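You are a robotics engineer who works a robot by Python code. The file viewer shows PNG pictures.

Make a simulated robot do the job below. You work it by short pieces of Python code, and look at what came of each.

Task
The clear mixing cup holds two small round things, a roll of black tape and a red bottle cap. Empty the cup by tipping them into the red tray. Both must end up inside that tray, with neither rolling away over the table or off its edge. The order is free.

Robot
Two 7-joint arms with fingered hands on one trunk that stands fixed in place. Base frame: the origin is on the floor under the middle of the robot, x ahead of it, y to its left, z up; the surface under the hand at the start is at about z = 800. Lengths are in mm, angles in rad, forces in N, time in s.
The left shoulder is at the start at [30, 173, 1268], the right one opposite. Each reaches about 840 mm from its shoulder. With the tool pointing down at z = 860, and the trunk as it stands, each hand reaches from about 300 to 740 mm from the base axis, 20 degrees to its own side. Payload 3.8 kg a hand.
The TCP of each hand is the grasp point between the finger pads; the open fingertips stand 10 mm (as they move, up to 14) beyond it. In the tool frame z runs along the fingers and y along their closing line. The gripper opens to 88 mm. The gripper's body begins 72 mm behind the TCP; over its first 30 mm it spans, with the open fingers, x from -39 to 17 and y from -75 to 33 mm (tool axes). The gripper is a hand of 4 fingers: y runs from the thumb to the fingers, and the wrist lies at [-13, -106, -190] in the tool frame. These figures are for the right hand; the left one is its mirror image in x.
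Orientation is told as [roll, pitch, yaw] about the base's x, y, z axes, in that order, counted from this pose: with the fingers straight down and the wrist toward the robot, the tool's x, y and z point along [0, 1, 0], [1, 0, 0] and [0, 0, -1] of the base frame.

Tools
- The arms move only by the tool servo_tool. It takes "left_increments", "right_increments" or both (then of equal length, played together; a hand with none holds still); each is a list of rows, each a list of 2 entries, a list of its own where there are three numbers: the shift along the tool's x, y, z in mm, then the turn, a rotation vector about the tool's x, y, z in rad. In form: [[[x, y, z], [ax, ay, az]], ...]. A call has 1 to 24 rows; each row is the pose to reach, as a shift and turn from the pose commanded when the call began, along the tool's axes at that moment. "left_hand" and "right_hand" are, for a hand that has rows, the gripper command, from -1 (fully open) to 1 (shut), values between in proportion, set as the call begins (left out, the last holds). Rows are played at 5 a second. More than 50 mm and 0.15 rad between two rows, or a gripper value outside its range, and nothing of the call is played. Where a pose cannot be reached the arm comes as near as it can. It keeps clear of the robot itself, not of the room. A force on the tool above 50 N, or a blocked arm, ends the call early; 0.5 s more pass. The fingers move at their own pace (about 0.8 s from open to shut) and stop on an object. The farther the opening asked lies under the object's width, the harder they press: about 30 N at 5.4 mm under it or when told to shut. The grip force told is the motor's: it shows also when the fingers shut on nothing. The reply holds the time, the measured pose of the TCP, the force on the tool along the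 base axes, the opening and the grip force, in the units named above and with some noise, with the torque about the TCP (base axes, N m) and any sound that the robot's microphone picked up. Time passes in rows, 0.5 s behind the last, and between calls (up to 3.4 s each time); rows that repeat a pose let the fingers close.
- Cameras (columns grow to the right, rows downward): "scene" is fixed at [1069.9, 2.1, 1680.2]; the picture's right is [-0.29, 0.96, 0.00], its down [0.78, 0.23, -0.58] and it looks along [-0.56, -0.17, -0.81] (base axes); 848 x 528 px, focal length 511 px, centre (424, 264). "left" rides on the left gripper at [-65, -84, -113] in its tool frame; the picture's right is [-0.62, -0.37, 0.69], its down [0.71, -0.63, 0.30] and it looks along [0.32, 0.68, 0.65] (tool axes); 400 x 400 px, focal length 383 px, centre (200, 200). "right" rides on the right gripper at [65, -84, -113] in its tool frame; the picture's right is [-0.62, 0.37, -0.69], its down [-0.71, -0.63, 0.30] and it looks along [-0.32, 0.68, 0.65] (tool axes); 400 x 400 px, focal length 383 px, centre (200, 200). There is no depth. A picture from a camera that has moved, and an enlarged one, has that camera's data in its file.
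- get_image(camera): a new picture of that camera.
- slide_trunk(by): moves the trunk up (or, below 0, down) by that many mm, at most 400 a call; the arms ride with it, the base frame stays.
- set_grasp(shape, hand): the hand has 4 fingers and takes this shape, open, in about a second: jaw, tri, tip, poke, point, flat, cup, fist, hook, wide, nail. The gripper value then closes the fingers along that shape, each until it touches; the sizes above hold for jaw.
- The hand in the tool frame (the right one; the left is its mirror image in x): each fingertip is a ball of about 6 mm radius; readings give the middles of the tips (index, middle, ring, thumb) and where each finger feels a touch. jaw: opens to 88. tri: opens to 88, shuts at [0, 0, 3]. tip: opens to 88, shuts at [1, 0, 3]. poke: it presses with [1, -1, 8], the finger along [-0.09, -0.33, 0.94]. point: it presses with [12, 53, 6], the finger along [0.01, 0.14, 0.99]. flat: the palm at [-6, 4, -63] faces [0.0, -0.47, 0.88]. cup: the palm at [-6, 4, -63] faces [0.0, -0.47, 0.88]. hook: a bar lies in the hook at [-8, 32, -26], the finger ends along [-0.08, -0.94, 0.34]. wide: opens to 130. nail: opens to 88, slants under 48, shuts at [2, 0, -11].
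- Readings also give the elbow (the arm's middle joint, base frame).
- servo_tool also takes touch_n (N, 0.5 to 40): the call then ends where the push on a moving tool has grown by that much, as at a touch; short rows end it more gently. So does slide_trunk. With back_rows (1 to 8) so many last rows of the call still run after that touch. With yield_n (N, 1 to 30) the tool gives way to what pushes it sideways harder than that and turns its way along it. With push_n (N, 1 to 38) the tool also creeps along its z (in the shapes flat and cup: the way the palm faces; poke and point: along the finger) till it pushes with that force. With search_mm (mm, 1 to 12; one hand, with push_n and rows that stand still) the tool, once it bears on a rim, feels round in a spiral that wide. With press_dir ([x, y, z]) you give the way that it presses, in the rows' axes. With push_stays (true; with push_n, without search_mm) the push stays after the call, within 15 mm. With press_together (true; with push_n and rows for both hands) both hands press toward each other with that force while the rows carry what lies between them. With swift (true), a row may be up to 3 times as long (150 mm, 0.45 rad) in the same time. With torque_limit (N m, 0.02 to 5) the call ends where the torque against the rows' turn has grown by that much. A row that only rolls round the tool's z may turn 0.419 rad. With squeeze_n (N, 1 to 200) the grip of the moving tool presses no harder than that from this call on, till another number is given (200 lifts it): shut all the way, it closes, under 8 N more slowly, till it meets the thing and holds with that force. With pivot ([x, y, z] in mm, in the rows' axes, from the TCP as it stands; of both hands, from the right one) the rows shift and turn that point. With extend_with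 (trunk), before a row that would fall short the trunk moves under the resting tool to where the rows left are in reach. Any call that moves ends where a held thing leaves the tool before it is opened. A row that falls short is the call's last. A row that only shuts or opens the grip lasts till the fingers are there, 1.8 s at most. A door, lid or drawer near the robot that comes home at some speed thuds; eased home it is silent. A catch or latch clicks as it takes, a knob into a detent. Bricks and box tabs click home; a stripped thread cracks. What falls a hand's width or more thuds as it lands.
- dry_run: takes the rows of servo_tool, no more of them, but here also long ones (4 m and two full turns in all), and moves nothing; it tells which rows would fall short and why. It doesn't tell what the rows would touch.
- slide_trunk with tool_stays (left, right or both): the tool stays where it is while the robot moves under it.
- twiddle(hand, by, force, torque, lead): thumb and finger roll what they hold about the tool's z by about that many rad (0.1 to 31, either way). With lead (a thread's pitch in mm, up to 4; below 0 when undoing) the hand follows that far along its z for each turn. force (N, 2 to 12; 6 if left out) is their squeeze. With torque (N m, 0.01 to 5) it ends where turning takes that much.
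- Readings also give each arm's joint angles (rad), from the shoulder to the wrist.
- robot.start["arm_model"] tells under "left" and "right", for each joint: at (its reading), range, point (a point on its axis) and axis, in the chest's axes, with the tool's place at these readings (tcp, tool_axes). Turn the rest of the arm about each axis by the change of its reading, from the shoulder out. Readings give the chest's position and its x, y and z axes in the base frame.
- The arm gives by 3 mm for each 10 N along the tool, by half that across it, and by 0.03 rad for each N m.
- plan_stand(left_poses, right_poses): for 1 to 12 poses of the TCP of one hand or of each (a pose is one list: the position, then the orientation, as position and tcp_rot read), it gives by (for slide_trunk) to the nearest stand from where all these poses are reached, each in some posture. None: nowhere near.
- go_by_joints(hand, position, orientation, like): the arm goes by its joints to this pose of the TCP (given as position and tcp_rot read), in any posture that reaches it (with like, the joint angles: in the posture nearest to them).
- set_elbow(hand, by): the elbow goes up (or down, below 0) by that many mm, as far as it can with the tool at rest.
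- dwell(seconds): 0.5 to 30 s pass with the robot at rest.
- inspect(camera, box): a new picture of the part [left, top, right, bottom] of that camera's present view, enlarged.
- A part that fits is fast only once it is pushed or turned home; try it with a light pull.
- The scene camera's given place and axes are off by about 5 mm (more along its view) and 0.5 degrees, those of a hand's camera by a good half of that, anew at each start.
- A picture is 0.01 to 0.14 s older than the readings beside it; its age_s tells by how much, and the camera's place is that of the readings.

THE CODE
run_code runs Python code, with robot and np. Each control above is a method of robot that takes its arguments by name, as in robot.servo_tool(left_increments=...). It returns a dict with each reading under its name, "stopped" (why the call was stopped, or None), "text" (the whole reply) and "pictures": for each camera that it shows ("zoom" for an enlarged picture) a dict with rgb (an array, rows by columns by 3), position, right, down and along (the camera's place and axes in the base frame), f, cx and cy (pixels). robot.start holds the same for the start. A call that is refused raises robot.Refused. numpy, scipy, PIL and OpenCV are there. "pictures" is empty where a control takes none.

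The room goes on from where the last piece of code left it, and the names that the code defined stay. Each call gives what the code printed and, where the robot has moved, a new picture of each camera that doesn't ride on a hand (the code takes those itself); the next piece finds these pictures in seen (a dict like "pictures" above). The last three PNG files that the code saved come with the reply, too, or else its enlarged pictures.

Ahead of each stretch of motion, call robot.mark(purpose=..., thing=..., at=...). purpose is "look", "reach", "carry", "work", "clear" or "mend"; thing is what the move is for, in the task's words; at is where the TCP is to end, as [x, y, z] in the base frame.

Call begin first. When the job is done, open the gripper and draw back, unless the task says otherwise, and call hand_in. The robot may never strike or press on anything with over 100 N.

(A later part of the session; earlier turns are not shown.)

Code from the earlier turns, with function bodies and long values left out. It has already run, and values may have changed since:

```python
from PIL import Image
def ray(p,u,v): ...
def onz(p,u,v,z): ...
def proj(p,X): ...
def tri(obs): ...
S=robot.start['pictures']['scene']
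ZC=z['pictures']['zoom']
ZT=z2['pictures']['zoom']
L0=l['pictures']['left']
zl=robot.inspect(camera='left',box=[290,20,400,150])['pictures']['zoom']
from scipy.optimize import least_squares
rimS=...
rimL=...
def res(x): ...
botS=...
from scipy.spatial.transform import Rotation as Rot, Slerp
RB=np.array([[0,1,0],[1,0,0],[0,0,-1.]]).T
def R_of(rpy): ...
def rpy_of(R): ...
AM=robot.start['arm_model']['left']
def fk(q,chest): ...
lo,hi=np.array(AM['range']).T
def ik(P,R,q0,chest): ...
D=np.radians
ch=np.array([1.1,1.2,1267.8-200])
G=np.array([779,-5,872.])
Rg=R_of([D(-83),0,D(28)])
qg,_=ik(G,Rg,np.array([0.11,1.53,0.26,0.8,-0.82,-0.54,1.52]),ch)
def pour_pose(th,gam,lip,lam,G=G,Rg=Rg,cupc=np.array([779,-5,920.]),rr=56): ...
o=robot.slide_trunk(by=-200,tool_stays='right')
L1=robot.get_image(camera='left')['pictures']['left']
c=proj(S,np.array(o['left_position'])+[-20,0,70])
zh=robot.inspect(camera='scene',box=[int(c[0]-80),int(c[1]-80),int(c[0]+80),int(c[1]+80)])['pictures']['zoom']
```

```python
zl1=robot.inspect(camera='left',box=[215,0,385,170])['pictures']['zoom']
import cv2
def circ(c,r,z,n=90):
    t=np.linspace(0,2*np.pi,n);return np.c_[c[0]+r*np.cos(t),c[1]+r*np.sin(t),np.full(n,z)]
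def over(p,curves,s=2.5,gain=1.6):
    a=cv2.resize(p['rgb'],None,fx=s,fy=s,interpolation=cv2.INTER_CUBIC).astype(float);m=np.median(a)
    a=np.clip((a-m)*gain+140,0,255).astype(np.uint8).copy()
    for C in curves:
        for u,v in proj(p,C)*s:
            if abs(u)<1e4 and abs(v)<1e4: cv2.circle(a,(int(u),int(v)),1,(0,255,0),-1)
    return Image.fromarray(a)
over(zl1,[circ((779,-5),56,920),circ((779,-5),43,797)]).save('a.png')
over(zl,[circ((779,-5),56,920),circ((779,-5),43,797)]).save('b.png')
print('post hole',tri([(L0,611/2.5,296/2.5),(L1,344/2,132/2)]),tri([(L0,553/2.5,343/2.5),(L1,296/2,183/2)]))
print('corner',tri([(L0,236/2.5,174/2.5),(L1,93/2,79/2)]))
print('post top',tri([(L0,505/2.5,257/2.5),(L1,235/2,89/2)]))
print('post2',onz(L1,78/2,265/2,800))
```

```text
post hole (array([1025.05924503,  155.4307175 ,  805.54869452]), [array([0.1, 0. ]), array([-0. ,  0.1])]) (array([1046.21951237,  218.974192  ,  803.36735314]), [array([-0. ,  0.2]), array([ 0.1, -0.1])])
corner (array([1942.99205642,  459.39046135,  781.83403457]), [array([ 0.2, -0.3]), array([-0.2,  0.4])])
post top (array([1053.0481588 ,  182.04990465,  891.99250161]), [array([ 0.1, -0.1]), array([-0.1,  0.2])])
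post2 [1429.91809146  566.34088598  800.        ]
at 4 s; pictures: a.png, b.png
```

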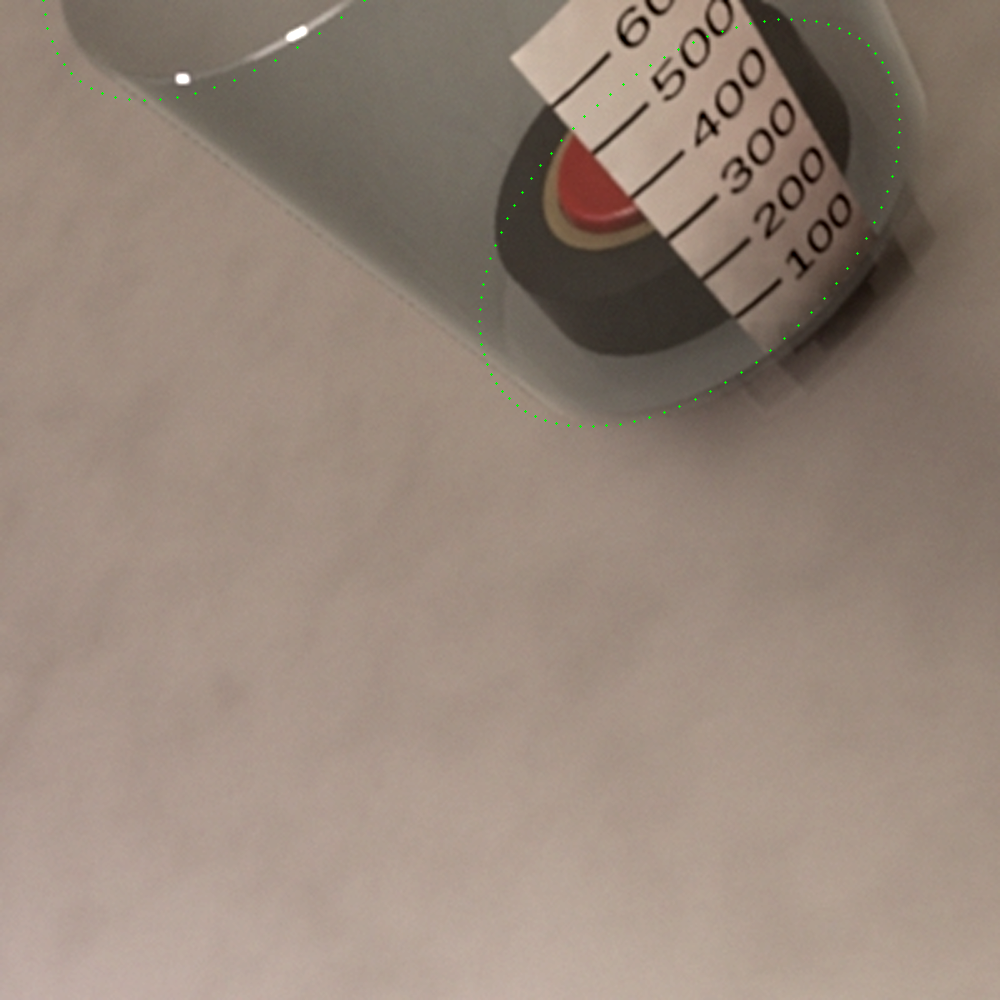

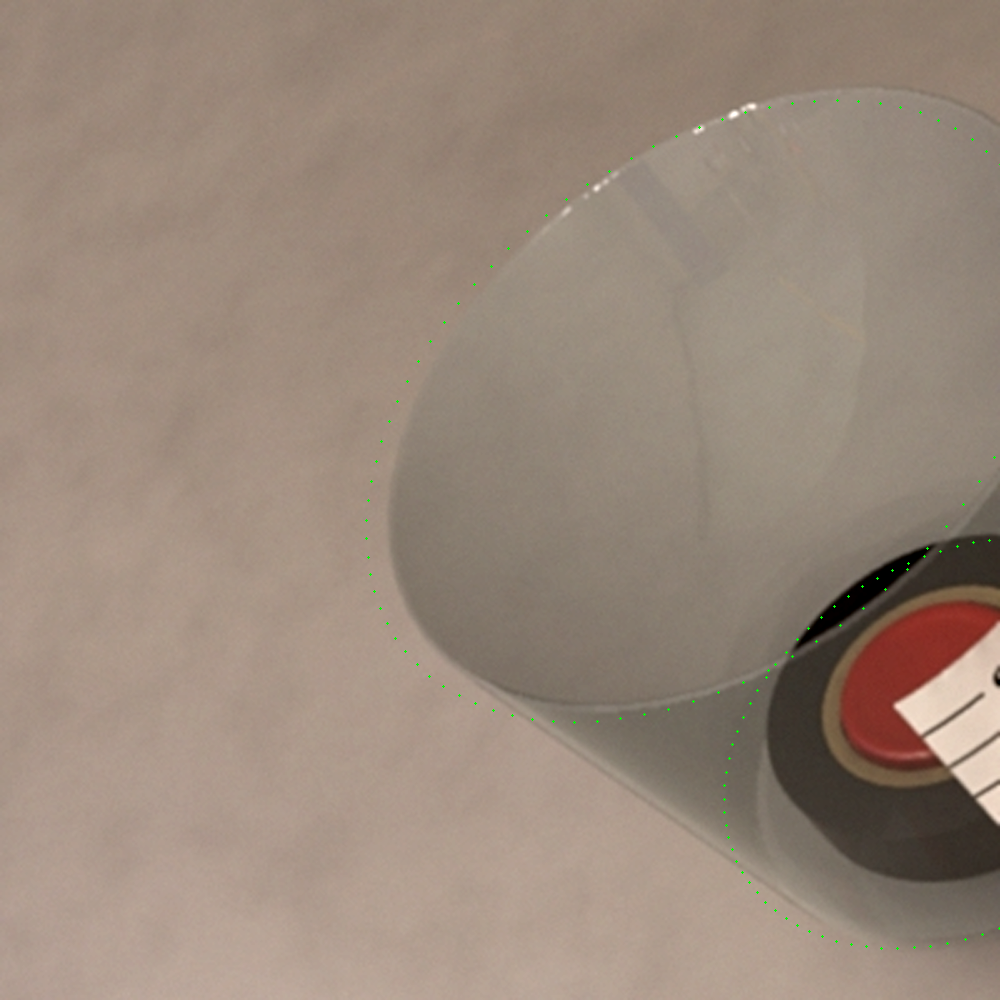

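```python
def cur(o): return np.array(o['left_position']),R_of(o['left_tcp_rot'])
def rows_of(poses,P0,R0_):
    return [[(R0_.T@(P-P0)).round(2).tolist(),Rot.from_matrix(R0_.T@R).as_rotvec().round(4).tolist()] for P,R in poses]
def steps(poses,P0,R0_):
    ps=[(P0,R0_)]+list(poses)
    return [(round(np.linalg.norm(b[0]-a[0]),1),round(Rot.from_matrix(a[1].T@b[1]).magnitude(),3)) for a,b in zip(ps,ps[1:])]
def bez(pts,t):
    pts=[np.array(p,float) for p in pts]
    while len(pts)>1: pts=[a*(1-t)+b*t for a,b in zip(pts,pts[1:])]
    return pts[0]
def ease(t,k=0.5): return (1-k)*t+k*(3*t*t-2*t**3)
P0,Rc=cur(o)
G=np.array([778,-9,872.]);pre=G-100*Rg[:,2]
sl=Slerp([0,1],Rot.from_matrix([Rc,Rg]));N=14
path=[(bez([P0,P0+[90,40,-10],pre-80*Rg[:,2]+[0,0,10],pre],ease(i/N)),sl(ease(i/N)).as_matrix()) for i in range(1,N+1)]
print(steps(path,P0,Rc))
ch=np.array(o['chest position']);q=np.array(o['left_joint angles'])
for P,R in path:
    q,e=ik(P,R,q,ch);pts=fk(q,ch)[2];print(np.round(P),np.round(q,2),round(e,1),np.round(pts[3]),np.round(pts[5]))
rows=rows_of(path,P0,Rc)
print(robot.dry_run(left_increments=rows+rows_of([(G,Rg)],P0,Rc))['text'])
```

```text
[(np.float64(12.7), 0.065), (np.float64(16.6), 0.085), (np.float64(20.1), 0.102), (np.float64(23.1), 0.115), (np.float64(25.6), 0.125), (np.float64(27.3), 0.131), (np.float64(28.2), 0.135), (np.float64(27.9), 0.135), (np.float64(26.5), 0.131), (np.float64(24.3), 0.125), (np.float64(21.3), 0.115), (np.float64(17.9), 0.102), (np.float64(14.4), 0.085), (np.float64(10.7), 0.065)]
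[ 513.  147. 1017.] [-0.27  0.31 -0.15  1.99 -0.98  0.34  0.91] 0.0 [ 159.  248. 1358.] [ 404.  168. 1204.]
[ 528.  152. 1013.] [-0.17  0.34 -0.1   1.96 -0.9   0.27  0.85] 0.0 [ 168.  255. 1351.] [ 415.  186. 1196.]
[ 547.  156. 1007.] [-0.03  0.38 -0.01  1.92 -0.81  0.19  0.79] 0.0 [ 181.  268. 1341.] [ 428.  204. 1183.]
[568. 159. 997.] [ 0.13  0.44  0.12  1.87 -0.74  0.12  0.75] 0.0 [ 197.  285. 1324.] [ 443.  221. 1164.]
[590. 159. 985.] [ 0.27  0.52  0.25  1.82 -0.71  0.06  0.74] 0.0 [ 215.  304. 1302.] [ 458.  236. 1140.]
[613. 157. 971.] [ 0.39  0.62  0.36  1.75 -0.71 -0.01  0.75] 0.0 [ 233.  323. 1274.] [ 474.  248. 1111.]
[636. 152. 955.] [ 0.47  0.74  0.45  1.69 -0.72 -0.08  0.78] 0.0 [ 251.  338. 1241.] [ 489.  254. 1079.]
[658. 144. 939.] [ 0.53  0.86  0.52  1.61 -0.74 -0.15  0.8 ] 0.0 [ 267.  350. 1204.] [ 503.  255. 1044.]
[677. 134. 924.] [ 0.57  0.99  0.59  1.54 -0.76 -0.21  0.83] 0.0 [ 281.  356. 1165.] [ 516.  252. 1010.]
[694. 123. 911.] [ 0.6   1.11  0.66  1.46 -0.8  -0.26  0.86] 0.0 [ 292.  357. 1127.] [526. 244. 978.]
[708. 110. 900.] [ 0.61  1.23  0.72  1.39 -0.85 -0.3   0.9 ] 0.0 [ 300.  353. 1092.] [535. 233. 950.]
[718.  98. 892.] [ 0.61  1.33  0.77  1.32 -0.9  -0.34  0.94] 0.0 [ 305.  346. 1062.] [541. 220. 926.]
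[726.  87. 887.] [ 0.61  1.41  0.8   1.27 -0.94 -0.38  0.98] 0.0 [ 309.  336. 1039.] [546. 208. 908.]
[731.  79. 884.] [ 0.6   1.47  0.83  1.23 -0.97 -0.41  1.02] 0.0 [ 312.  328. 1024.] [549. 197. 895.]
every row is in reach
left fingertips at the last pose, as now bent (base frame): [[835.0, 34.0, 878.0], [836.0, 35.0, 864.0], [833.0, 39.0, 850.0], [710.0, -31.0, 874.0]]
at 4 s; pictures: scene
```

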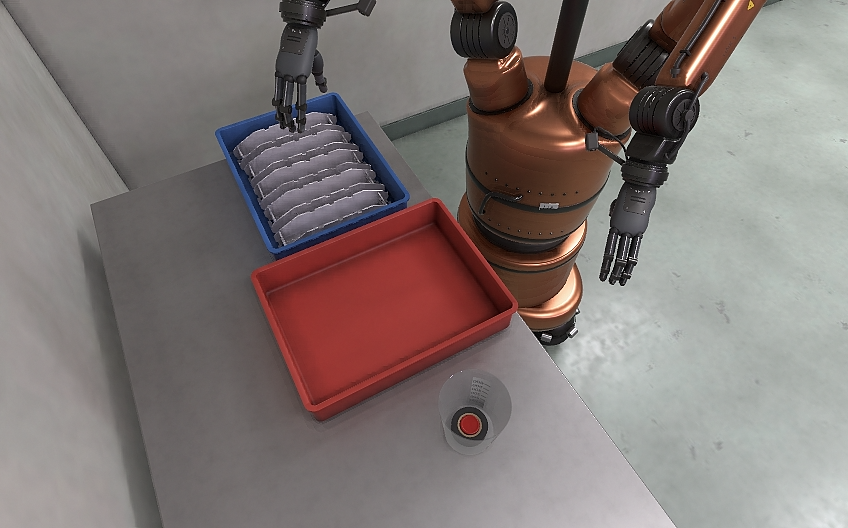

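```python
robot.mark(purpose='reach',thing='clear mixing cup',at=G.tolist())
o=robot.servo_tool(left_increments=rows)
def show(o):
    print('\n'.join(s for s in o['text'].split('\n') if not s.startswith('right_') and not s.startswith('chest axes')),'\nstopped',o['stopped'])
show(o);CMD=path[-1]
L2=robot.get_image(camera='left')['pictures']['left']
over(L2,[circ((778,-9),56,920),circ((778,-9),43,799)]).save('a.png')
zs2=robot.inspect(camera='scene',box=[420,280,660,480])['pictures']['zoom'];Image.fromarray(zs2['rgb']).save('b.png')
```

```text
time: 7.6
left_position: [733.6, 78.4, 883.9]
left_tcp_rot: [-1.452, -0.001, 0.49]
left_ft_force: [0.3, 0.1, -0.3]
left_moment: [0.04, -0.01, -0.02]
left_opening: 130.0
left_grasp_force: 0.1
left_shape: wide
left_fingertips: [[-5.2, 70.0, -11.8], [8.9, 71.1, -10.6], [22.4, 71.6, -13.7], [-1.1, -70.6, -14.0]]
left_joint angles: [0.686, 1.597, 1.073, 1.22, -0.939, -0.267, 0.742]
left_elbow: [300.9, 334.9, 983.8]
left joints allow a turn about the tool's z of: [0.0, -1.571]
trunk travel left (down, up): [-75.0, 515.0]
chest position: [0.6, 0.4, 1069.2] 
stopped None
at 8 s; pictures: scene, a.png, b.png
```

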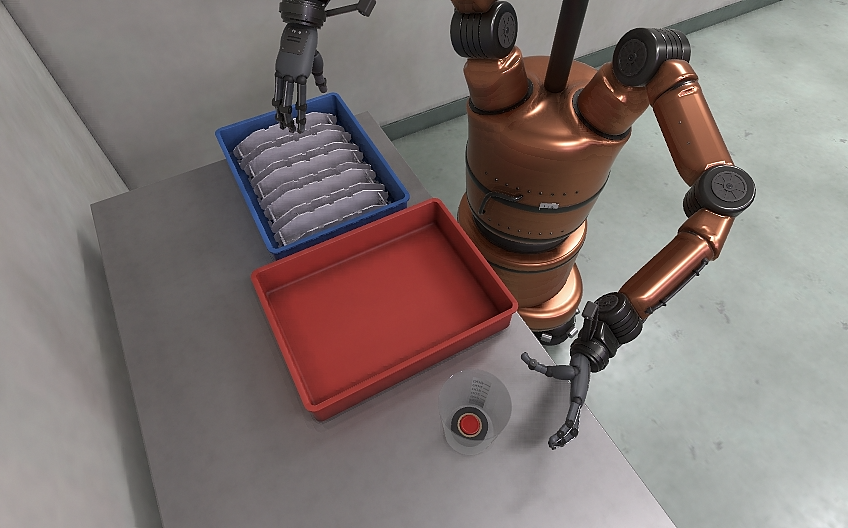

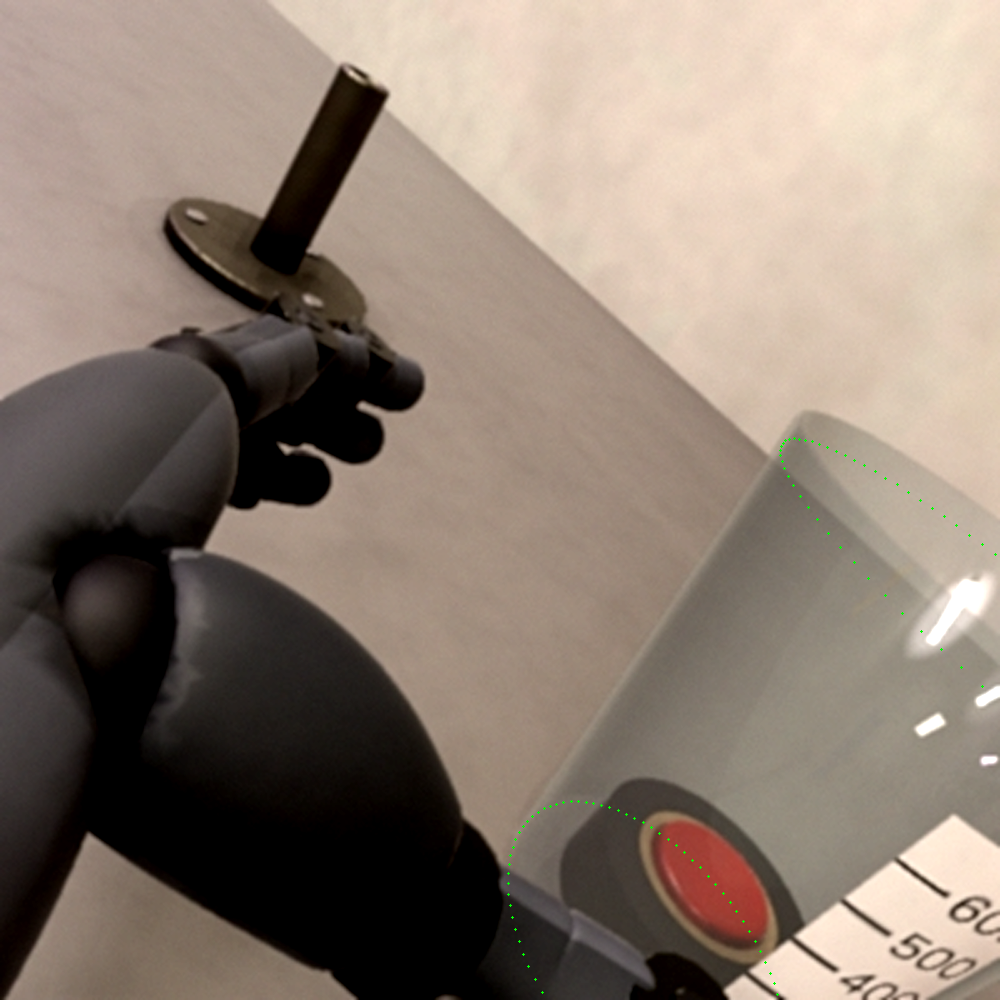

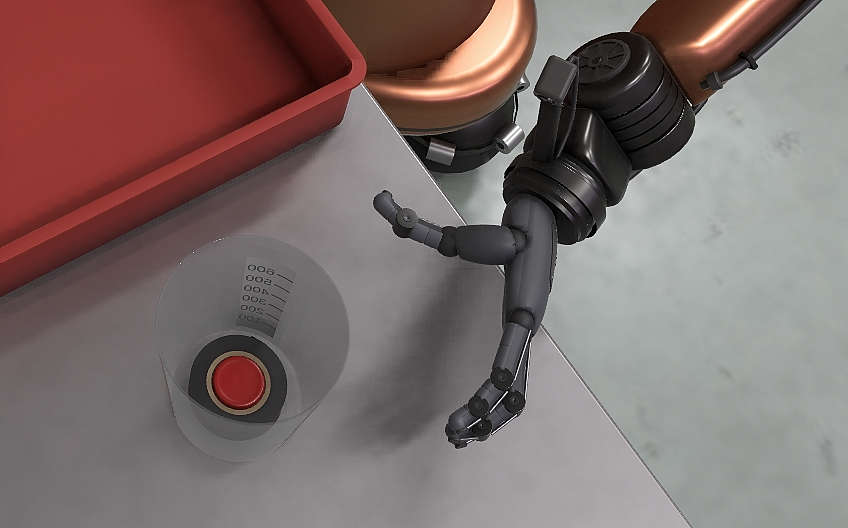

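```python
P0,Rc=cur(o)
tips=np.array(o['left_fingertips'])@Rc.T+P0
c=proj(S,P0-Rc[:,2]*30)
zs3=robot.inspect(camera='scene',box=[int(c[0]-60),int(c[1]-55),int(c[0]+60),int(c[1]+55)])['pictures']['zoom']
a=cv2.resize(np.clip(zs3['rgb']*1.6,0,255).astype(np.uint8),None,fx=1.6,fy=1.6,interpolation=cv2.INTER_CUBIC)
for u,v in proj(zs3,tips)*1.6: cv2.circle(a,(int(u),int(v)),3,(0,255,0),-1)
for u,v in proj(zs3,circ(P0,51,P0[2]+5))*1.6: cv2.circle(a,(int(u),int(v)),1,(255,255,0),-1)
Image.fromarray(a).save('a.png')
print('tips in hand cam',proj(L2,tips)*2.5)
print('cap',tri([(zl,380,274),(L2,712/2.5,880/2.5)]),tri([(ZC,401,327),(L2,712/2.5,880/2.5)]))
print('label corner',tri([(zl,895/2.5,705/2.5),(zl1,511/2.5,58/2.5),(L2,954/2.5,815/2.5)]))
print('label corner scene',proj(ZC,tri([(zl,895/2.5,705/2.5),(zl1,511/2.5,58/2.5),(L2,954/2.5,815/2.5)])[0]),(220+693/2.5,60+215/2.5))
rimL1=[(60/2.5,20/2.5),(85/2.5,58/2.5),(182/2.5,79/2.5),(297/2.5,34/2.5),(345/2.5,4/2.5)]
rimL2=[(806/2.5,410/2.5),(850/2.5,422/2.5),(920/2.5,460/2.5),(990/2.5,510/2.5),(797/2.5,430/2.5),(830/2.5,487/2.5),(900/2.5,550/2.5)]
def dcurve(p,C,pts):
    U=proj(p,C);return [np.min(np.hypot(*(U-np.array(k)).T))/p['f']*np.linalg.norm(C.mean(0)-p['position']) for k in pts]
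def res(x):
    C=circ(x[:2],x[3],x[2],1500)
    return np.r_[dcurve(zl,C,rimL),dcurve(zl1,C,rimL1),dcurve(L2,C,rimL2),dcurve(ZC,C+[x[4],x[5],0],rimS),0.1*x[4:]]
f=least_squares(res,[776,-9,926,55,0,4],diff_step=None,x_scale=1,method='trf');print(f.x,np.round(f.fun,1))
over(L2,[circ(f.x[:2],f.x[3],f.x[2]),circ(f.x[:2],43,799)]).save('b.png')
```

```text
tips in hand cam [[ 388.37433326  379.85482536]
 [ 351.2988781   430.92328414]
 [ 301.86354146  472.00396407]
 [ 755.78593527 1180.72841516]]
cap (array([771.43150511,  -6.74910061, 827.03730451]), [array([-9.6, -1.4]), array([1.6, 7.4])]) (array([780.01176597,  -6.11908582, 825.10883232]), [array([-4.2, -5.2]), array([-3.5, -2.7])])
label corner (array([724.00390734,  11.30587024, 898.47107803]), [array([-4.7, -0.3]), array([-4.7, -2.7]), array([0.7, 9.7])])
label corner scene [493.38767464 125.217712  ] (497.2, 146.0)
[769.22757942  -6.58539176 927.70758233  55.67105836  13.48753617
   3.32355806] [0.7 0.6 0.7 1.1 0.4 0.3 0.1 1.6 1.9 1.8 0.9 0.5 1.  0.4 0.7 0.9 1.1 3.5
 1.9 1.9 1.5 2.5 1.4 1.  0.2 0.6 0.6 0.1 0.5 0.2 0.4 0.4 0.1 0.1 0.2 0.1
 0.3 0.2 0.1 0.3 0.3 1.3 0.3]
at 8 s; pictures: a.png, b.png
```

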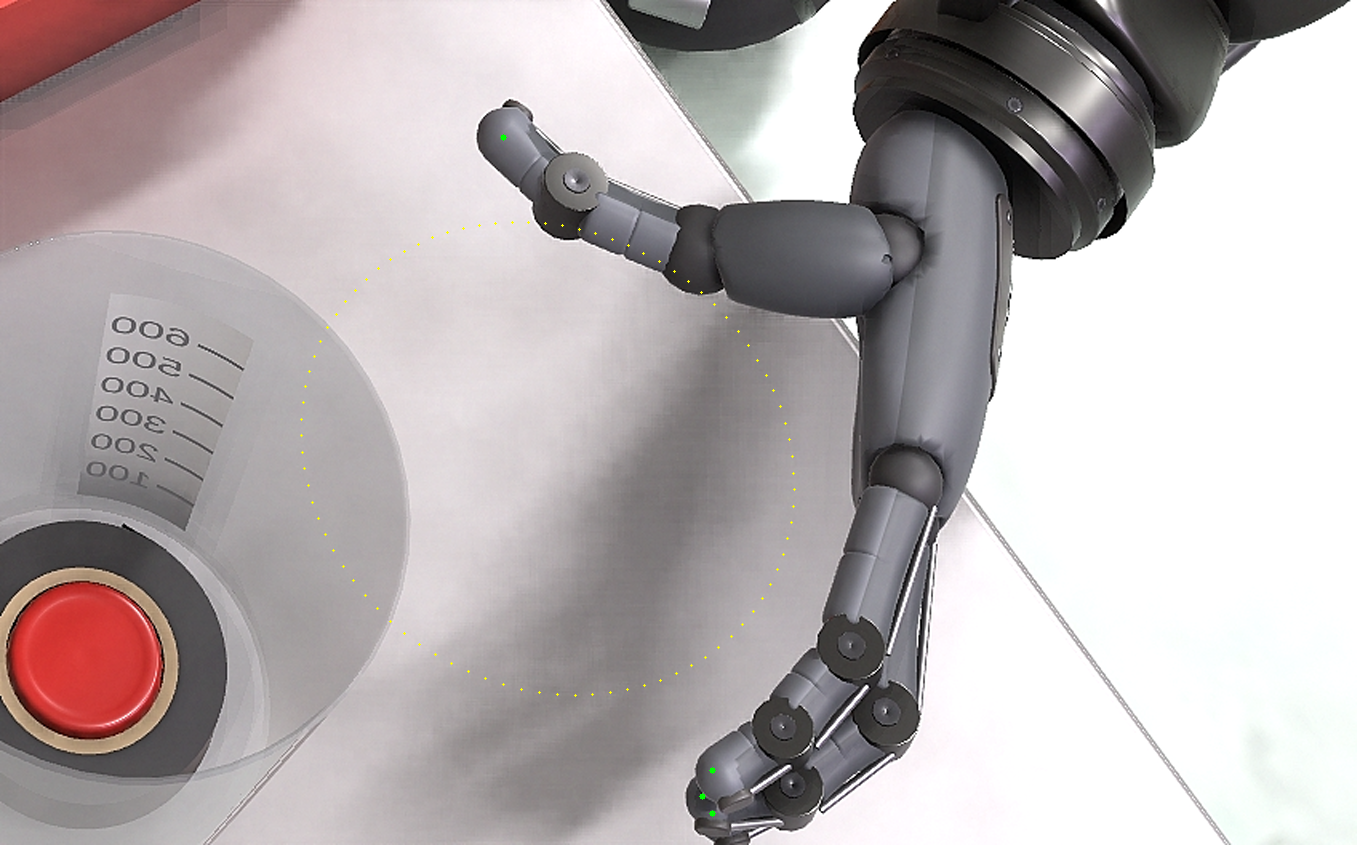

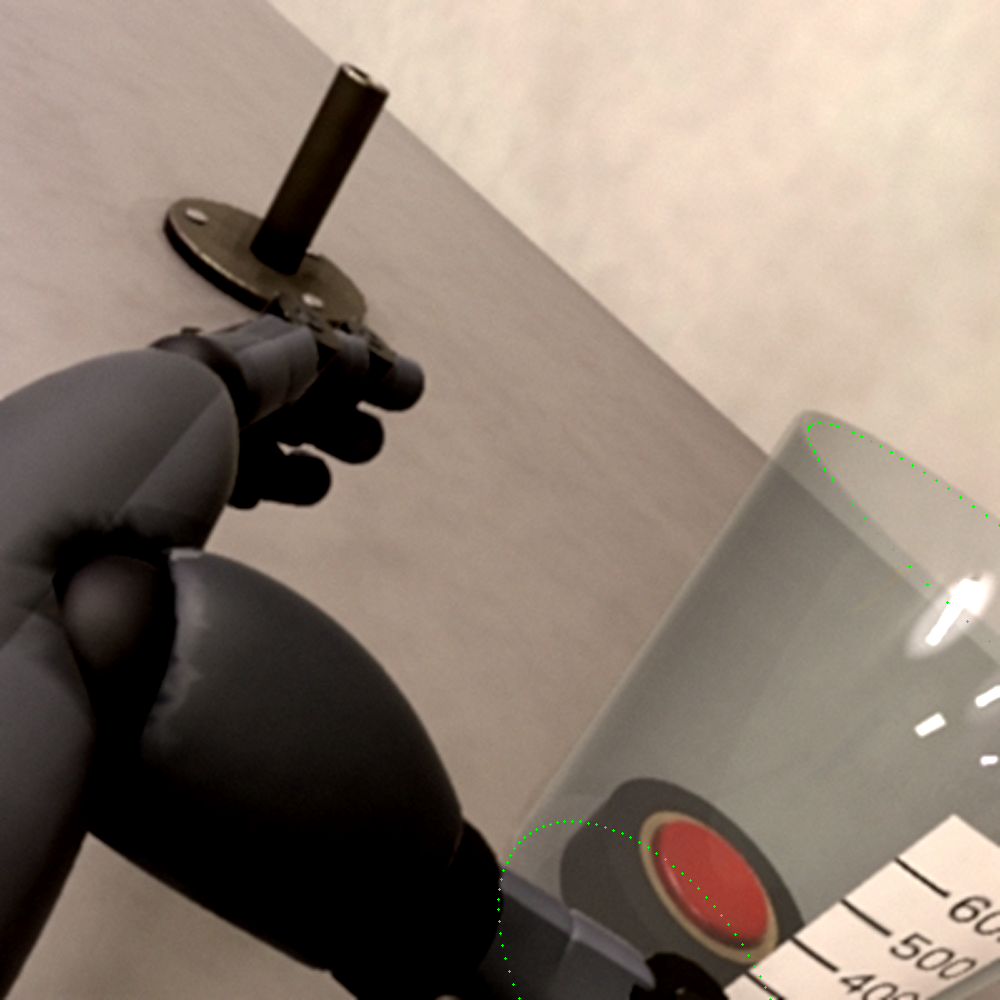

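```python
def adj(p,e,local):
    A=np.array([p['right'],p['down'],p['along']]).T
    A2=A@Rot.from_rotvec(e[3:]).as_matrix();q=dict(p);q['position']=p['position']+A@e[:3];q['right'],q['down'],q['along']=A2.T;return q
def mm(p,X,uv): return (proj(p,X)-uv)/p['f']*np.linalg.norm(X-p['position'])
def sd(p,c,r,z,pts):
    C=circ(c,r,z,720);U=proj(p,C);cen=U.mean(0);o_=[]
    for k in pts:
        k=np.array(k);i=np.argmin(np.hypot(*(U-k).T));t=U[(i+1)%719]-U[(i-1)%719];n=np.array([t[1],-t[0]])/np.linalg.norm(t)
        o_.append((k-U[i])@n/p['f']*np.linalg.norm(C[i]-p['position']))
    return o_
def res(x):
    es,eh=x[:6],x[6:12];cx,cy,zr,rr,zb,rb=x[12:18];cap,lab,h1,h2,top=x[18:33].reshape(5,3)
    s=lambda p:adj(p,es,0);h=lambda p:adj(p,eh,0)
    r_=[es[:3]/5,es[3:]/.009,eh[:3]/3,eh[3:]/.005]
    r_+=[mm(s(zs3),tips[0],np.array([722,762])/1.6)/1.5,mm(s(zs3),tips[3],np.array([505,135])/1.6)/1.5]
    r_+=[mm(h(L2),tips[i],np.array(k)/2.5) for i,k in enumerate([(397,384),(357,436),(304,478)])]
    r_+=[mm(s(ZC),cap,[402,328]),mm(h(zl),cap,[375,272])/2,mm(h(L2),cap,[712/2.5,880/2.5])]
    r_+=[mm(s(ZC),lab,[497.2,146]),mm(h(zl),lab,np.array([895,705])/2.5),mm(h(zl1),lab,np.array([511,58])/2.5),mm(h(L2),lab,np.array([954,815])/2.5)]
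    r_+=[mm(h(L0),h1,np.array([611,296])/2.5)/2,mm(h(L1),h1,[172,66])/2,mm(h(L2),h1,np.array([312,300])/2.5)/2]
    r_+=[mm(h(L0),h2,np.array([553,343])/2.5)/2,mm(h(L1),h2,[148,91.5])/2,mm(h(L2),h2,np.array([196,215])/2.5)/2]
    r_+=[mm(h(L0),top,np.array([505,257])/2.5)/2,mm(h(L1),top,[117.5,44.5])/2,mm(h(L2),top,np.array([364,79])/2.5)/2]
    for p,k in((s(ZC),rimS),(h(zl),rimL),(h(zl1),rimL1),(h(L2),rimL2[:5])): r_.append(np.array(sd(p,(cx,cy),rr,zr,k))/1.5)
    r_.append(np.array(sd(s(ZC),(cx,cy),rb,zb,botS[:6]))/1.5)
    r_.append(np.array(sd(h(zl1),(cx,cy),rb,zb,np.array([(580,415),(640,416),(720,388),(800,333),(880,250),(925,140)])/2.5))/1.5)
    return np.concatenate(r_)
x0=np.r_[np.zeros(12),778,-6,927,56,799,43,778,-6,825,724,11,898,1025,155,805,1046,219,805,1053,182,892]
f=least_squares(res,x0,x_scale=np.r_[[1]*3,[.002]*3,[1]*3,[.002]*3,[1]*21]);X=f.x
np.set_printoptions(suppress=True,linewidth=150)
print(np.round(X[:12],4),'\ncup',np.round(X[12:18],1),np.round(X[18:].reshape(5,3),1),np.round(f.fun,1))
ES,EH=X[:6],X[6:12]
def intool(p,u,v,xt,P0=P0,Rc=Rc):
    d=Rc.T@ray(p,u,v);o_=Rc.T@(p['position']-P0);return o_+d*(xt-o_[0])/d[0]
s3=adj(zs3,ES,0)
for n,(u,v),xt in[('t_cmc',(895,245),-8),('t_mcp',(700,250),-3),('t_mcp_in',(692,293),-3),('t_meta_in',(790,316),-5),('t_ip',(571,193),-2),('t_ip_in',(555,235),3),('t_tip',(505,135),-1),('i_mcp',(905,480),-10),('i_pip',(845,655),-7),('i_dip',(778,735),-6),('i_tip',(722,762),-5),('palm',(860,400),-5)]:
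    t=intool(s3,u/1.6,v/1.6,xt);print(n,np.round(t,1),round(np.hypot(t[1],t[2]),1))
```

```text
[-3.1567 -0.1247  0.8975 -0.      0.0037  0.0037 -0.7601 -0.1914  4.2916  0.0049 -0.0104 -0.0042] 
cup [781.9  -4.7 924.8  56.  801.3  43.7] [[ 782.    -4.7  824.7]
 [ 731.7   13.5  897.7]
 [1039.9  160.1  806.2]
 [1060.9  224.6  804.6]
 [1062.6  186.4  896.5]] [-0.6 -0.   0.2 -0.   0.4  0.4 -0.3 -0.1  1.4  1.  -2.1 -0.8 -0.4  0.8  0.2  0.1  0.7 -0.3  1.1 -0.3  1.6 -0.4 -0.1  0.1 -0.1  0.3  0.1  0.  -0.
  0.1  0.4  0.5 -1.1 -0.9 -0.3  0.8  0.1 -0.2  0.2  0.  -0.2 -0.3 -0.1  0.1  0.2 -0.1  0.  -0.1  0.2 -0.1 -0.3  0.  -0.   0.1  0.4 -0.  -0.1  0.4
  0.5  0.3 -0.2 -0.3 -0.1 -0.2 -0.3 -0.2 -0.3  0.1  0.1 -0.   0.1 -0.1 -0.2 -0.   0.4  0.2  0.3  0.2  0.4  0.6  0.5 -0.1 -1.   0.1  0.1 -0.3 -0.5
 -0.6 -0.2 -0.5 -0.9 -0.8 -0.1 -0.2 -1.4 -0.4  0.3  0.4  0.8  0.5  0.1  0.1  0.2 -0.4 -0.1]
t_cmc [ -8.  -23.5 -83.4] 86.7
t_mcp [ -3.  -34.4 -45. ] 56.6
t_mcp_in [ -3.  -25.6 -40.1] 47.6
t_meta_in [ -5.  -15.1 -57.6] 59.6
t_ip [ -2.  -53.9 -23.1] 58.7
t_ip_in [  3.  -47.5 -17.6] 50.7
t_tip [ -1.  -70.8 -13.8] 72.1
i_mcp [-10.   25.3 -66.5] 71.2
i_pip [ -7.   55.3 -42.9] 70.0
i_dip [ -6.   66.8 -24.9] 71.3
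i_tip [ -5.   69.  -12.7] 70.2
palm [ -5.    5.7 -65.1] 65.3
at 8 s; pictures: none, as the robot has not moved
```

```python
Pst,Rst=cur(robot.start)
h0=adj(L0,EH,0)
print('jaw mcp',np.round(intool(h0,490/2.5,860/2.5,-3,Pst,Rst),1),'ip disc',np.round(intool(h0,690/2.5,922/2.5,-9,Pst,Rst),1))
h1=adj(L1,EH,0);P1=np.array([501.1,141.8,1018.8])
print('wide mcp',np.round(intool(h1,335/2,735/2,-3,P1,Rst),1),'ip disc',np.round(intool(h1,548/2,797/2,-9,P1,Rst),1))
CUP=np.array([781.9,-4.7]);ZT_=801.3;ZR=924.8
rad=lambda z:43.7+(56-43.7)*(z-ZT_)/(ZR-ZT_)
balls={'t_mcp':([-3,-34.4,-45],9),'t_ip':([-2,-53.9,-23.1],7.5),'t_tip':([-1,-70.8,-13.8],6.5),'meta':([-5,-28,-62],13),'i_tip':([-5,70,-12],6.5),'m_tip':([9,71,-10.6],6.5),'r_tip':([23,71,-14],6.5),'i_pip':([-7,55,-43],8),'palm':([-18,5,-66],2)}
def clear(P,R):
    d={}
    for k,(b,r_) in balls.items():
        w=P+R@np.array(b);d[k]=round(float(np.hypot(*(w[:2]-CUP))-rad(w[2])-r_),1)
    return d
Rg=R_of([D(-80),0,D(28)])
G=np.r_[CUP,855]-Rg@np.array([0,7,1.0])
P0,Rc=cur(o);sl=Slerp([0,1],Rot.from_matrix([Rc,Rg]));N=8
path=[(bez([P0,P0+30*Rg[:,2]+[0,0,-8],G-30*Rg[:,2]+5*Rg[:,1],G],ease(i/N,.8)),sl(ease(i/N,.8)).as_matrix()) for i in range(1,N+1)]
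q=np.array(o['left_joint angles'])
for P,R in path:
    q,e=ik(P,R,q,ch);pts=fk(q,ch)[2];print(np.round(P,1),np.round(pts[5]),clear(P,R))
print(np.round(q,2),steps(path,P0,Rc))
rows=rows_of(path,P0,Rc);print(robot.dry_run(left_increments=rows)['text'])
print('cmd-meas',CMD[0]-P0)
```

```text
jaw mcp [ -3.  -34.7 -34.9] ip disc [ -9.  -44.8 -14.1]
wide mcp [ -3.  -40.9 -47.2] ip disc [ -9. -52. -22.]
[736.1  73.7 881.6] [553. 192. 892.] {'t_mcp': 78.7, 't_ip': 67.4, 't_tip': 69.6, 'meta': 89.0, 'i_tip': 62.9, 'm_tip': 65.2, 'r_tip': 70.8, 'i_pip': 81.3, 'palm': 97.8}
[741.2  64.3 877.2] [558. 182. 889.] {'t_mcp': 68.8, 't_ip': 58.4, 't_tip': 61.4, 'meta': 78.8, 'i_tip': 54.5, 'm_tip': 56.9, 'r_tip': 62.4, 'i_pip': 71.7, 'palm': 87.3}
[748.2  51.4 871.9] [566. 169. 885.] {'t_mcp': 55.2, 't_ip': 46.2, 't_tip': 50.7, 'meta': 64.9, 'i_tip': 43.6, 'm_tip': 46.1, 'r_tip': 51.4, 'i_pip': 58.8, 'palm': 72.9}
[756.1  36.5 866.5] [574. 154. 882.] {'t_mcp': 39.9, 't_ip': 33.1, 't_tip': 39.7, 'meta': 49.0, 'i_tip': 32.0, 'm_tip': 34.6, 'r_tip': 39.6, 'i_pip': 44.2, 'palm': 56.3}
[763.6  21.4 861.9] [581. 139. 879.] {'t_mcp': 25.1, 't_ip': 21.5, 't_tip': 30.8, 'meta': 33.3, 'i_tip': 21.8, 'm_tip': 24.5, 'r_tip': 29.0, 'i_pip': 30.1, 'palm': 39.6}
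[769.5   8.  858.4] [587. 125. 877.] {'t_mcp': 13.1, 't_ip': 13.4, 't_tip': 25.4, 'meta': 20.2, 'i_tip': 14.3, 'm_tip': 17.0, 'r_tip': 20.7, 'i_pip': 18.1, 'palm': 24.9}
[773.5  -2.  856.2] [591. 115. 876.] {'t_mcp': 5.3, 't_ip': 9.3, 't_tip': 23.5, 'meta': 11.1, 'i_tip': 9.8, 'm_tip': 12.4, 'r_tip': 15.5, 'i_pip': 9.5, 'palm': 14.2}
[775.3  -7.1 855.2] [593. 110. 876.] {'t_mcp': 1.8, 't_ip': 8.1, 't_tip': 23.2, 'meta': 6.9, 'i_tip': 7.9, 'm_tip': 10.4, 'r_tip': 13.1, 'i_pip': 5.4, 'palm': 8.9}
[ 0.38  1.77  1.14  0.8  -1.05 -0.19  0.8 ] [(np.float64(5.8), 0.003), (np.float64(11.5), 0.006), (np.float64(15.6), 0.009), (np.float64(17.7), 0.01), (np.float64(17.5), 0.01), (np.float64(15.1), 0.009), (np.float64(11.0), 0.006), (np.float64(5.5), 0.003)]
every row is in reach
left fingertips at the last pose, as now bent (base frame): [[830.0, 35.0, 862.0], [830.0, 37.0, 848.0], [829.0, 42.0, 834.0], [705.0, -29.0, 858.0]]
cmd-meas [-2.19721929  0.23662354  0.28693434]
at 8 s; pictures: scene
```

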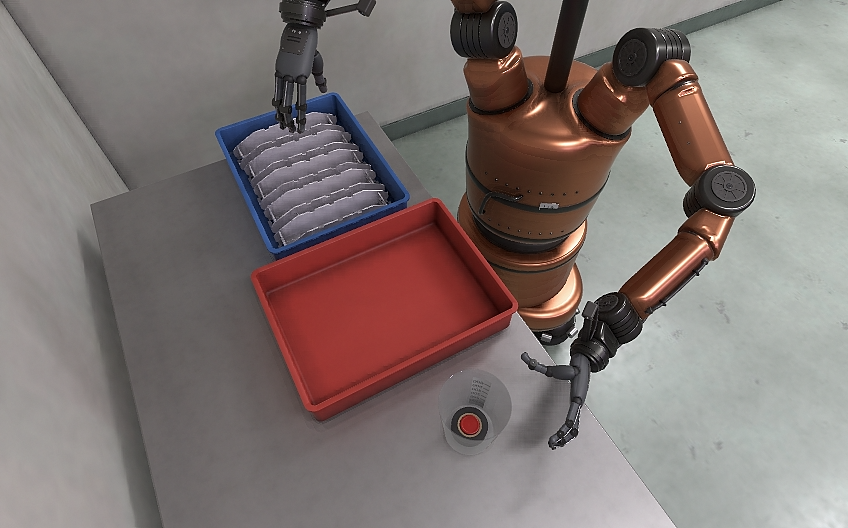

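```python
def up(p,s=2): return cv2.resize(np.clip((p['rgb']/255.)**0.6*255,0,255).astype(np.uint8),None,fx=s,fy=s,interpolation=cv2.INTER_CUBIC)
A=up(L0,2.5)[400:];B=up(L1,2.5)[400:]
for im,p,PP in((A,h0,Pst),(B,h1,P1)):
    for b in ([-8,-23.5,-83.4],[-3,-34.4,-45],[-2,-53.9,-23.1],[0,-49.3,.9]):
        u,v=proj(p,PP+Rst@np.array(b))*2.5;cv2.circle(im,(int(u),int(v-400)),4,(0,255,0),-1)
Image.fromarray(np.vstack([A,B])).save('a.png')
zr=robot.inspect(camera='scene',box=[255,35,355,145])['pictures']['zoom'];Image.fromarray(up(zr,1.5)).save('b.png')
```

```text
at 8 s; pictures: a.png, b.png
```

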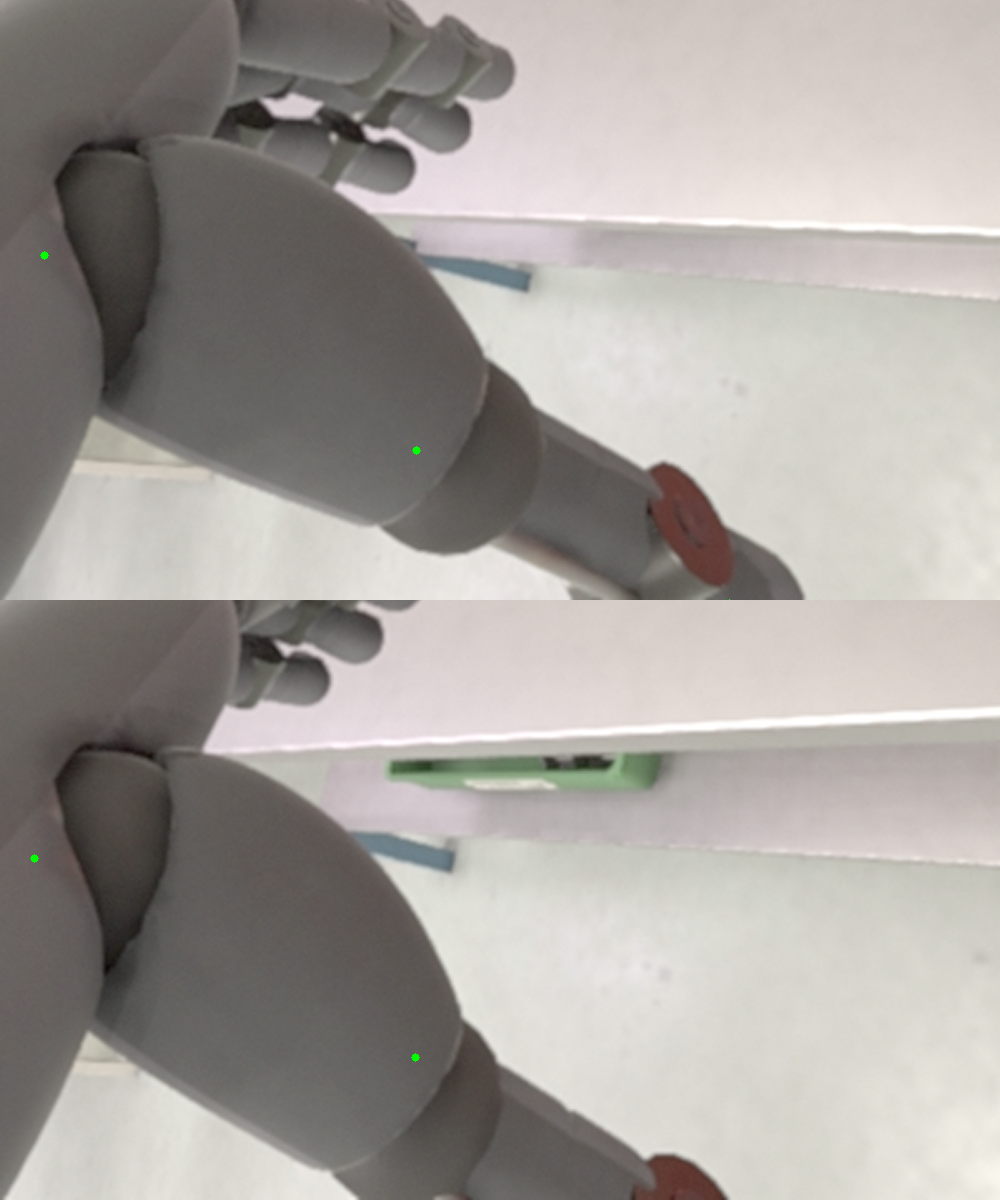

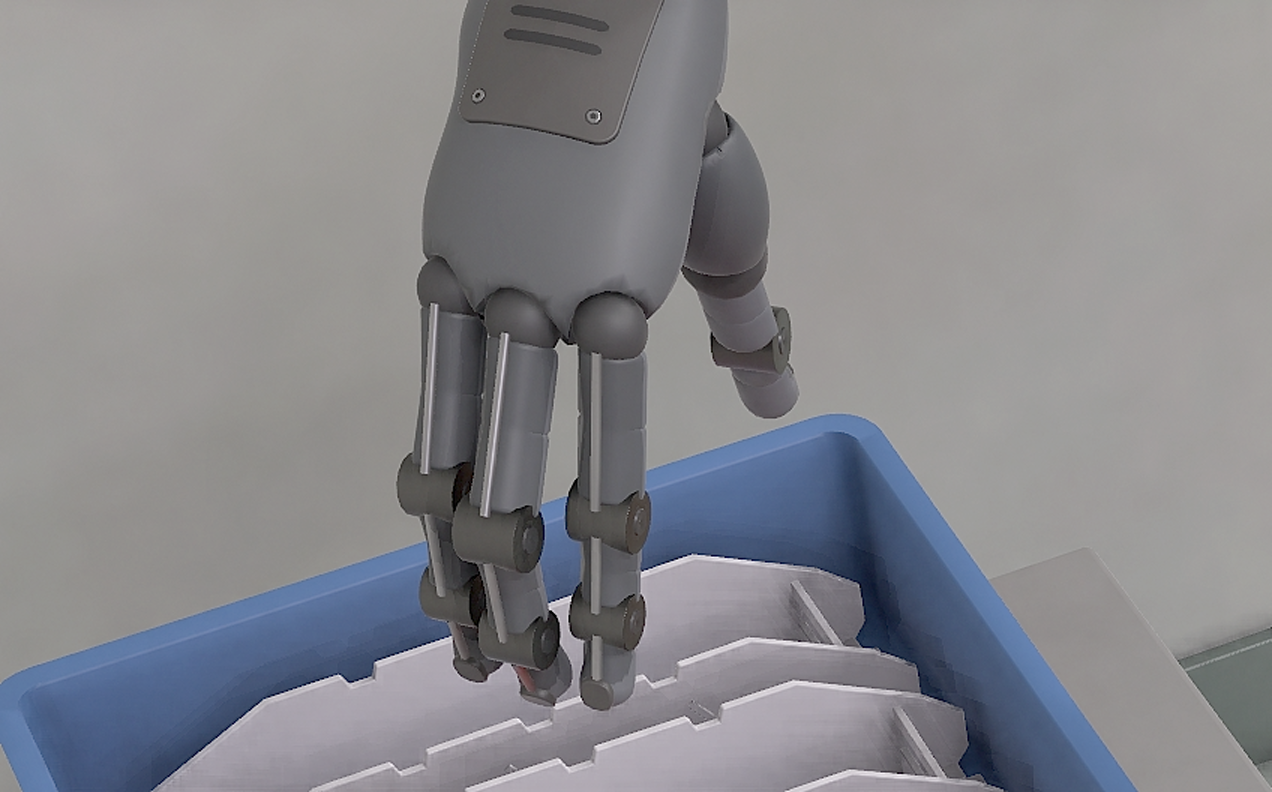

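```python
G=np.r_[CUP,855]-Rg@np.array([0,5.5,3.0])
N=7
path=[(bez([P0,P0+30*Rg[:,2]+[0,0,-8],G-30*Rg[:,2]+3*Rg[:,1],G],ease(i/N,.8)),sl(ease(i/N,.8)).as_matrix()) for i in range(1,N+1)]
robot.mark(purpose='reach',thing='clear mixing cup',at=G.tolist())
o=robot.servo_tool(left_increments=rows_of(path,P0,Rc));show(o);print(G)
P0,Rc=cur(o);print(clear(P0,Rc))
zs4=robot.inspect(camera='scene',box=[425,320,575,470])['pictures']['zoom'];Image.fromarray(up(zs4,1.5)).save('a.png')
L3=robot.get_image(camera='left')['pictures']['left']
over(adj(L3,EH,0),[circ(CUP,56,ZR),circ(CUP,43.7,ZT_)],s=2).save('b.png')
```

```text
time: 9.3
left_position: [773.2, -4.5, 854.4]
left_tcp_rot: [-1.395, -0.002, 0.484]
left_ft_force: [-0.8, -0.6, -0.3]
left_moment: [0.01, 0.0, 0.01]
left_opening: 130.0
left_grasp_force: 0.1
left_shape: wide
left_fingertips: [[-5.2, 70.0, -11.8], [8.9, 71.1, -10.6], [22.4, 71.6, -13.7], [-1.1, -70.6, -14.0]]
left_joint angles: [0.398, 1.772, 1.141, 0.819, -1.066, -0.182, 0.799]
left_elbow: [331.2, 232.2, 965.3]
left joints allow a turn about the tool's z of: [0.0, 0.0]
trunk travel left (down, up): [-75.0, 515.0]
chest position: [0.6, 0.3, 1069.2] 
stopped None
[775.65677053  -4.67349269 855.52094453]
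{'t_mcp': 4.7, 't_ip': 10.0, 't_tip': 24.6, 'meta': 10.0, 'i_tip': 8.0, 'm_tip': 10.6, 'r_tip': 13.7, 'i_pip': 7.1, 'palm': 12.2}
at 9 s; pictures: scene, a.png, b.png
```

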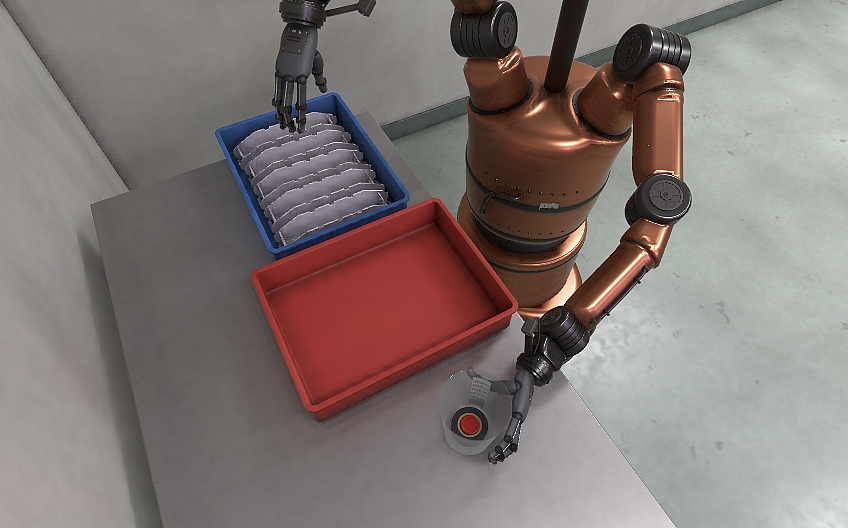

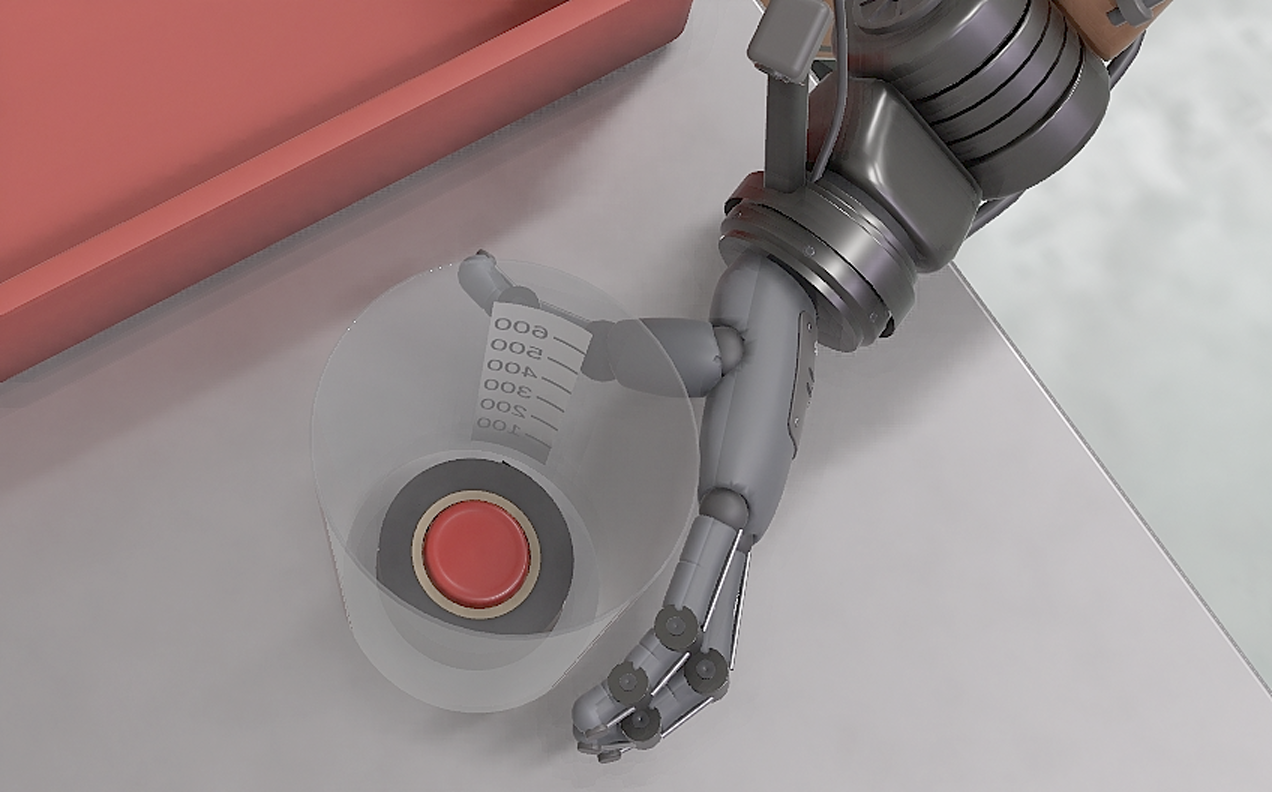

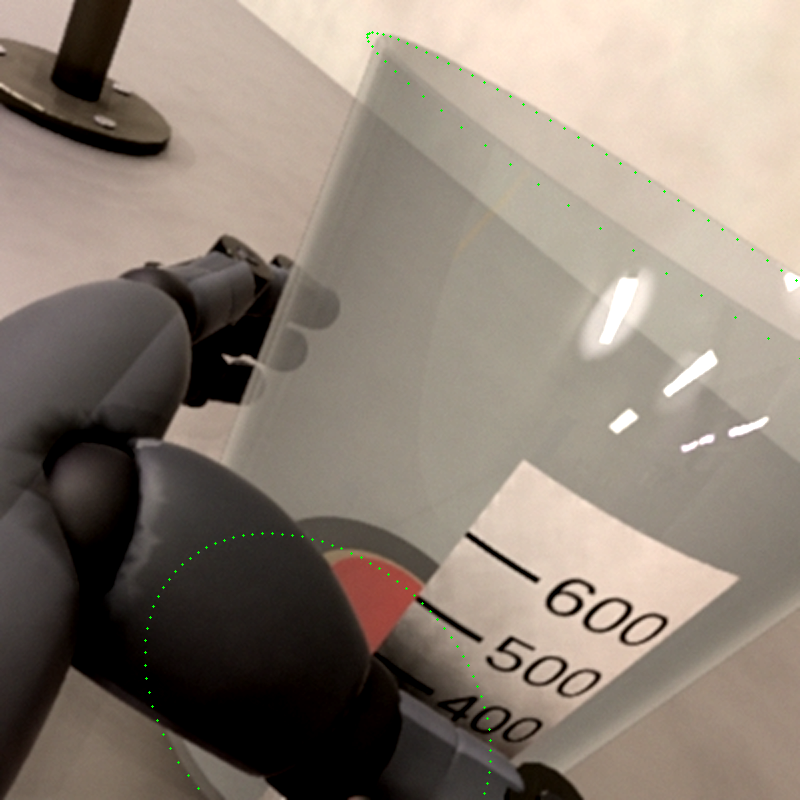

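```python
d=(Rc.T@np.array([2.4,-0.8,0])).round(2).tolist()
robot.mark(purpose='reach',thing='clear mixing cup',at=G.tolist())
o=robot.servo_tool(left_increments=[[d,[0,0,0]]]*4,left_hand=1,squeeze_n=15);show(o)
P0,Rc=cur(o)
zs5=robot.inspect(camera='scene',box=[425,320,575,470])['pictures']['zoom'];Image.fromarray(up(zs5,1.5)).save('a.png')
L4=robot.get_image(camera='left')['pictures']['left']
over(adj(L4,EH,0),[circ(CUP,56,ZR),circ(CUP,43.7,ZT_)],s=2).save('b.png')
```

```text
time: 11.3
left_position: [776.3, -4.7, 854.4]
left_tcp_rot: [-1.395, -0.004, 0.484]
left_ft_force: [0.6, 0.3, -0.1]
left_mean force: [-0.1, -0.03, -0.21]
left_moment: [0.02, -0.05, 0.01]
left_opening: 102.9
left_grasp_force: 1.4
left_shape: wide
left_fingertips: [[-4.7, 44.9, 2.8], [9.2, 42.5, 3.4], [22.4, 44.0, 0.2], [-0.3, -70.5, -11.9]]
left_touch: [[-6.3, 39.9, 1.5], [8.0, 38.3, 4.6], -, [-0.3, -44.5, -25.9]]
left_joint angles: [0.389, 1.785, 1.173, 0.792, -1.121, -0.164, 0.827]
left_elbow: [331.3, 225.4, 961.4]
left joints allow a turn about the tool's z of: [0.0, 0.0]
trunk travel left (down, up): [-75.0, 515.0]
chest position: [0.7, 0.3, 1069.2] 
stopped None
at 11 s; pictures: scene, a.png, b.png
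```

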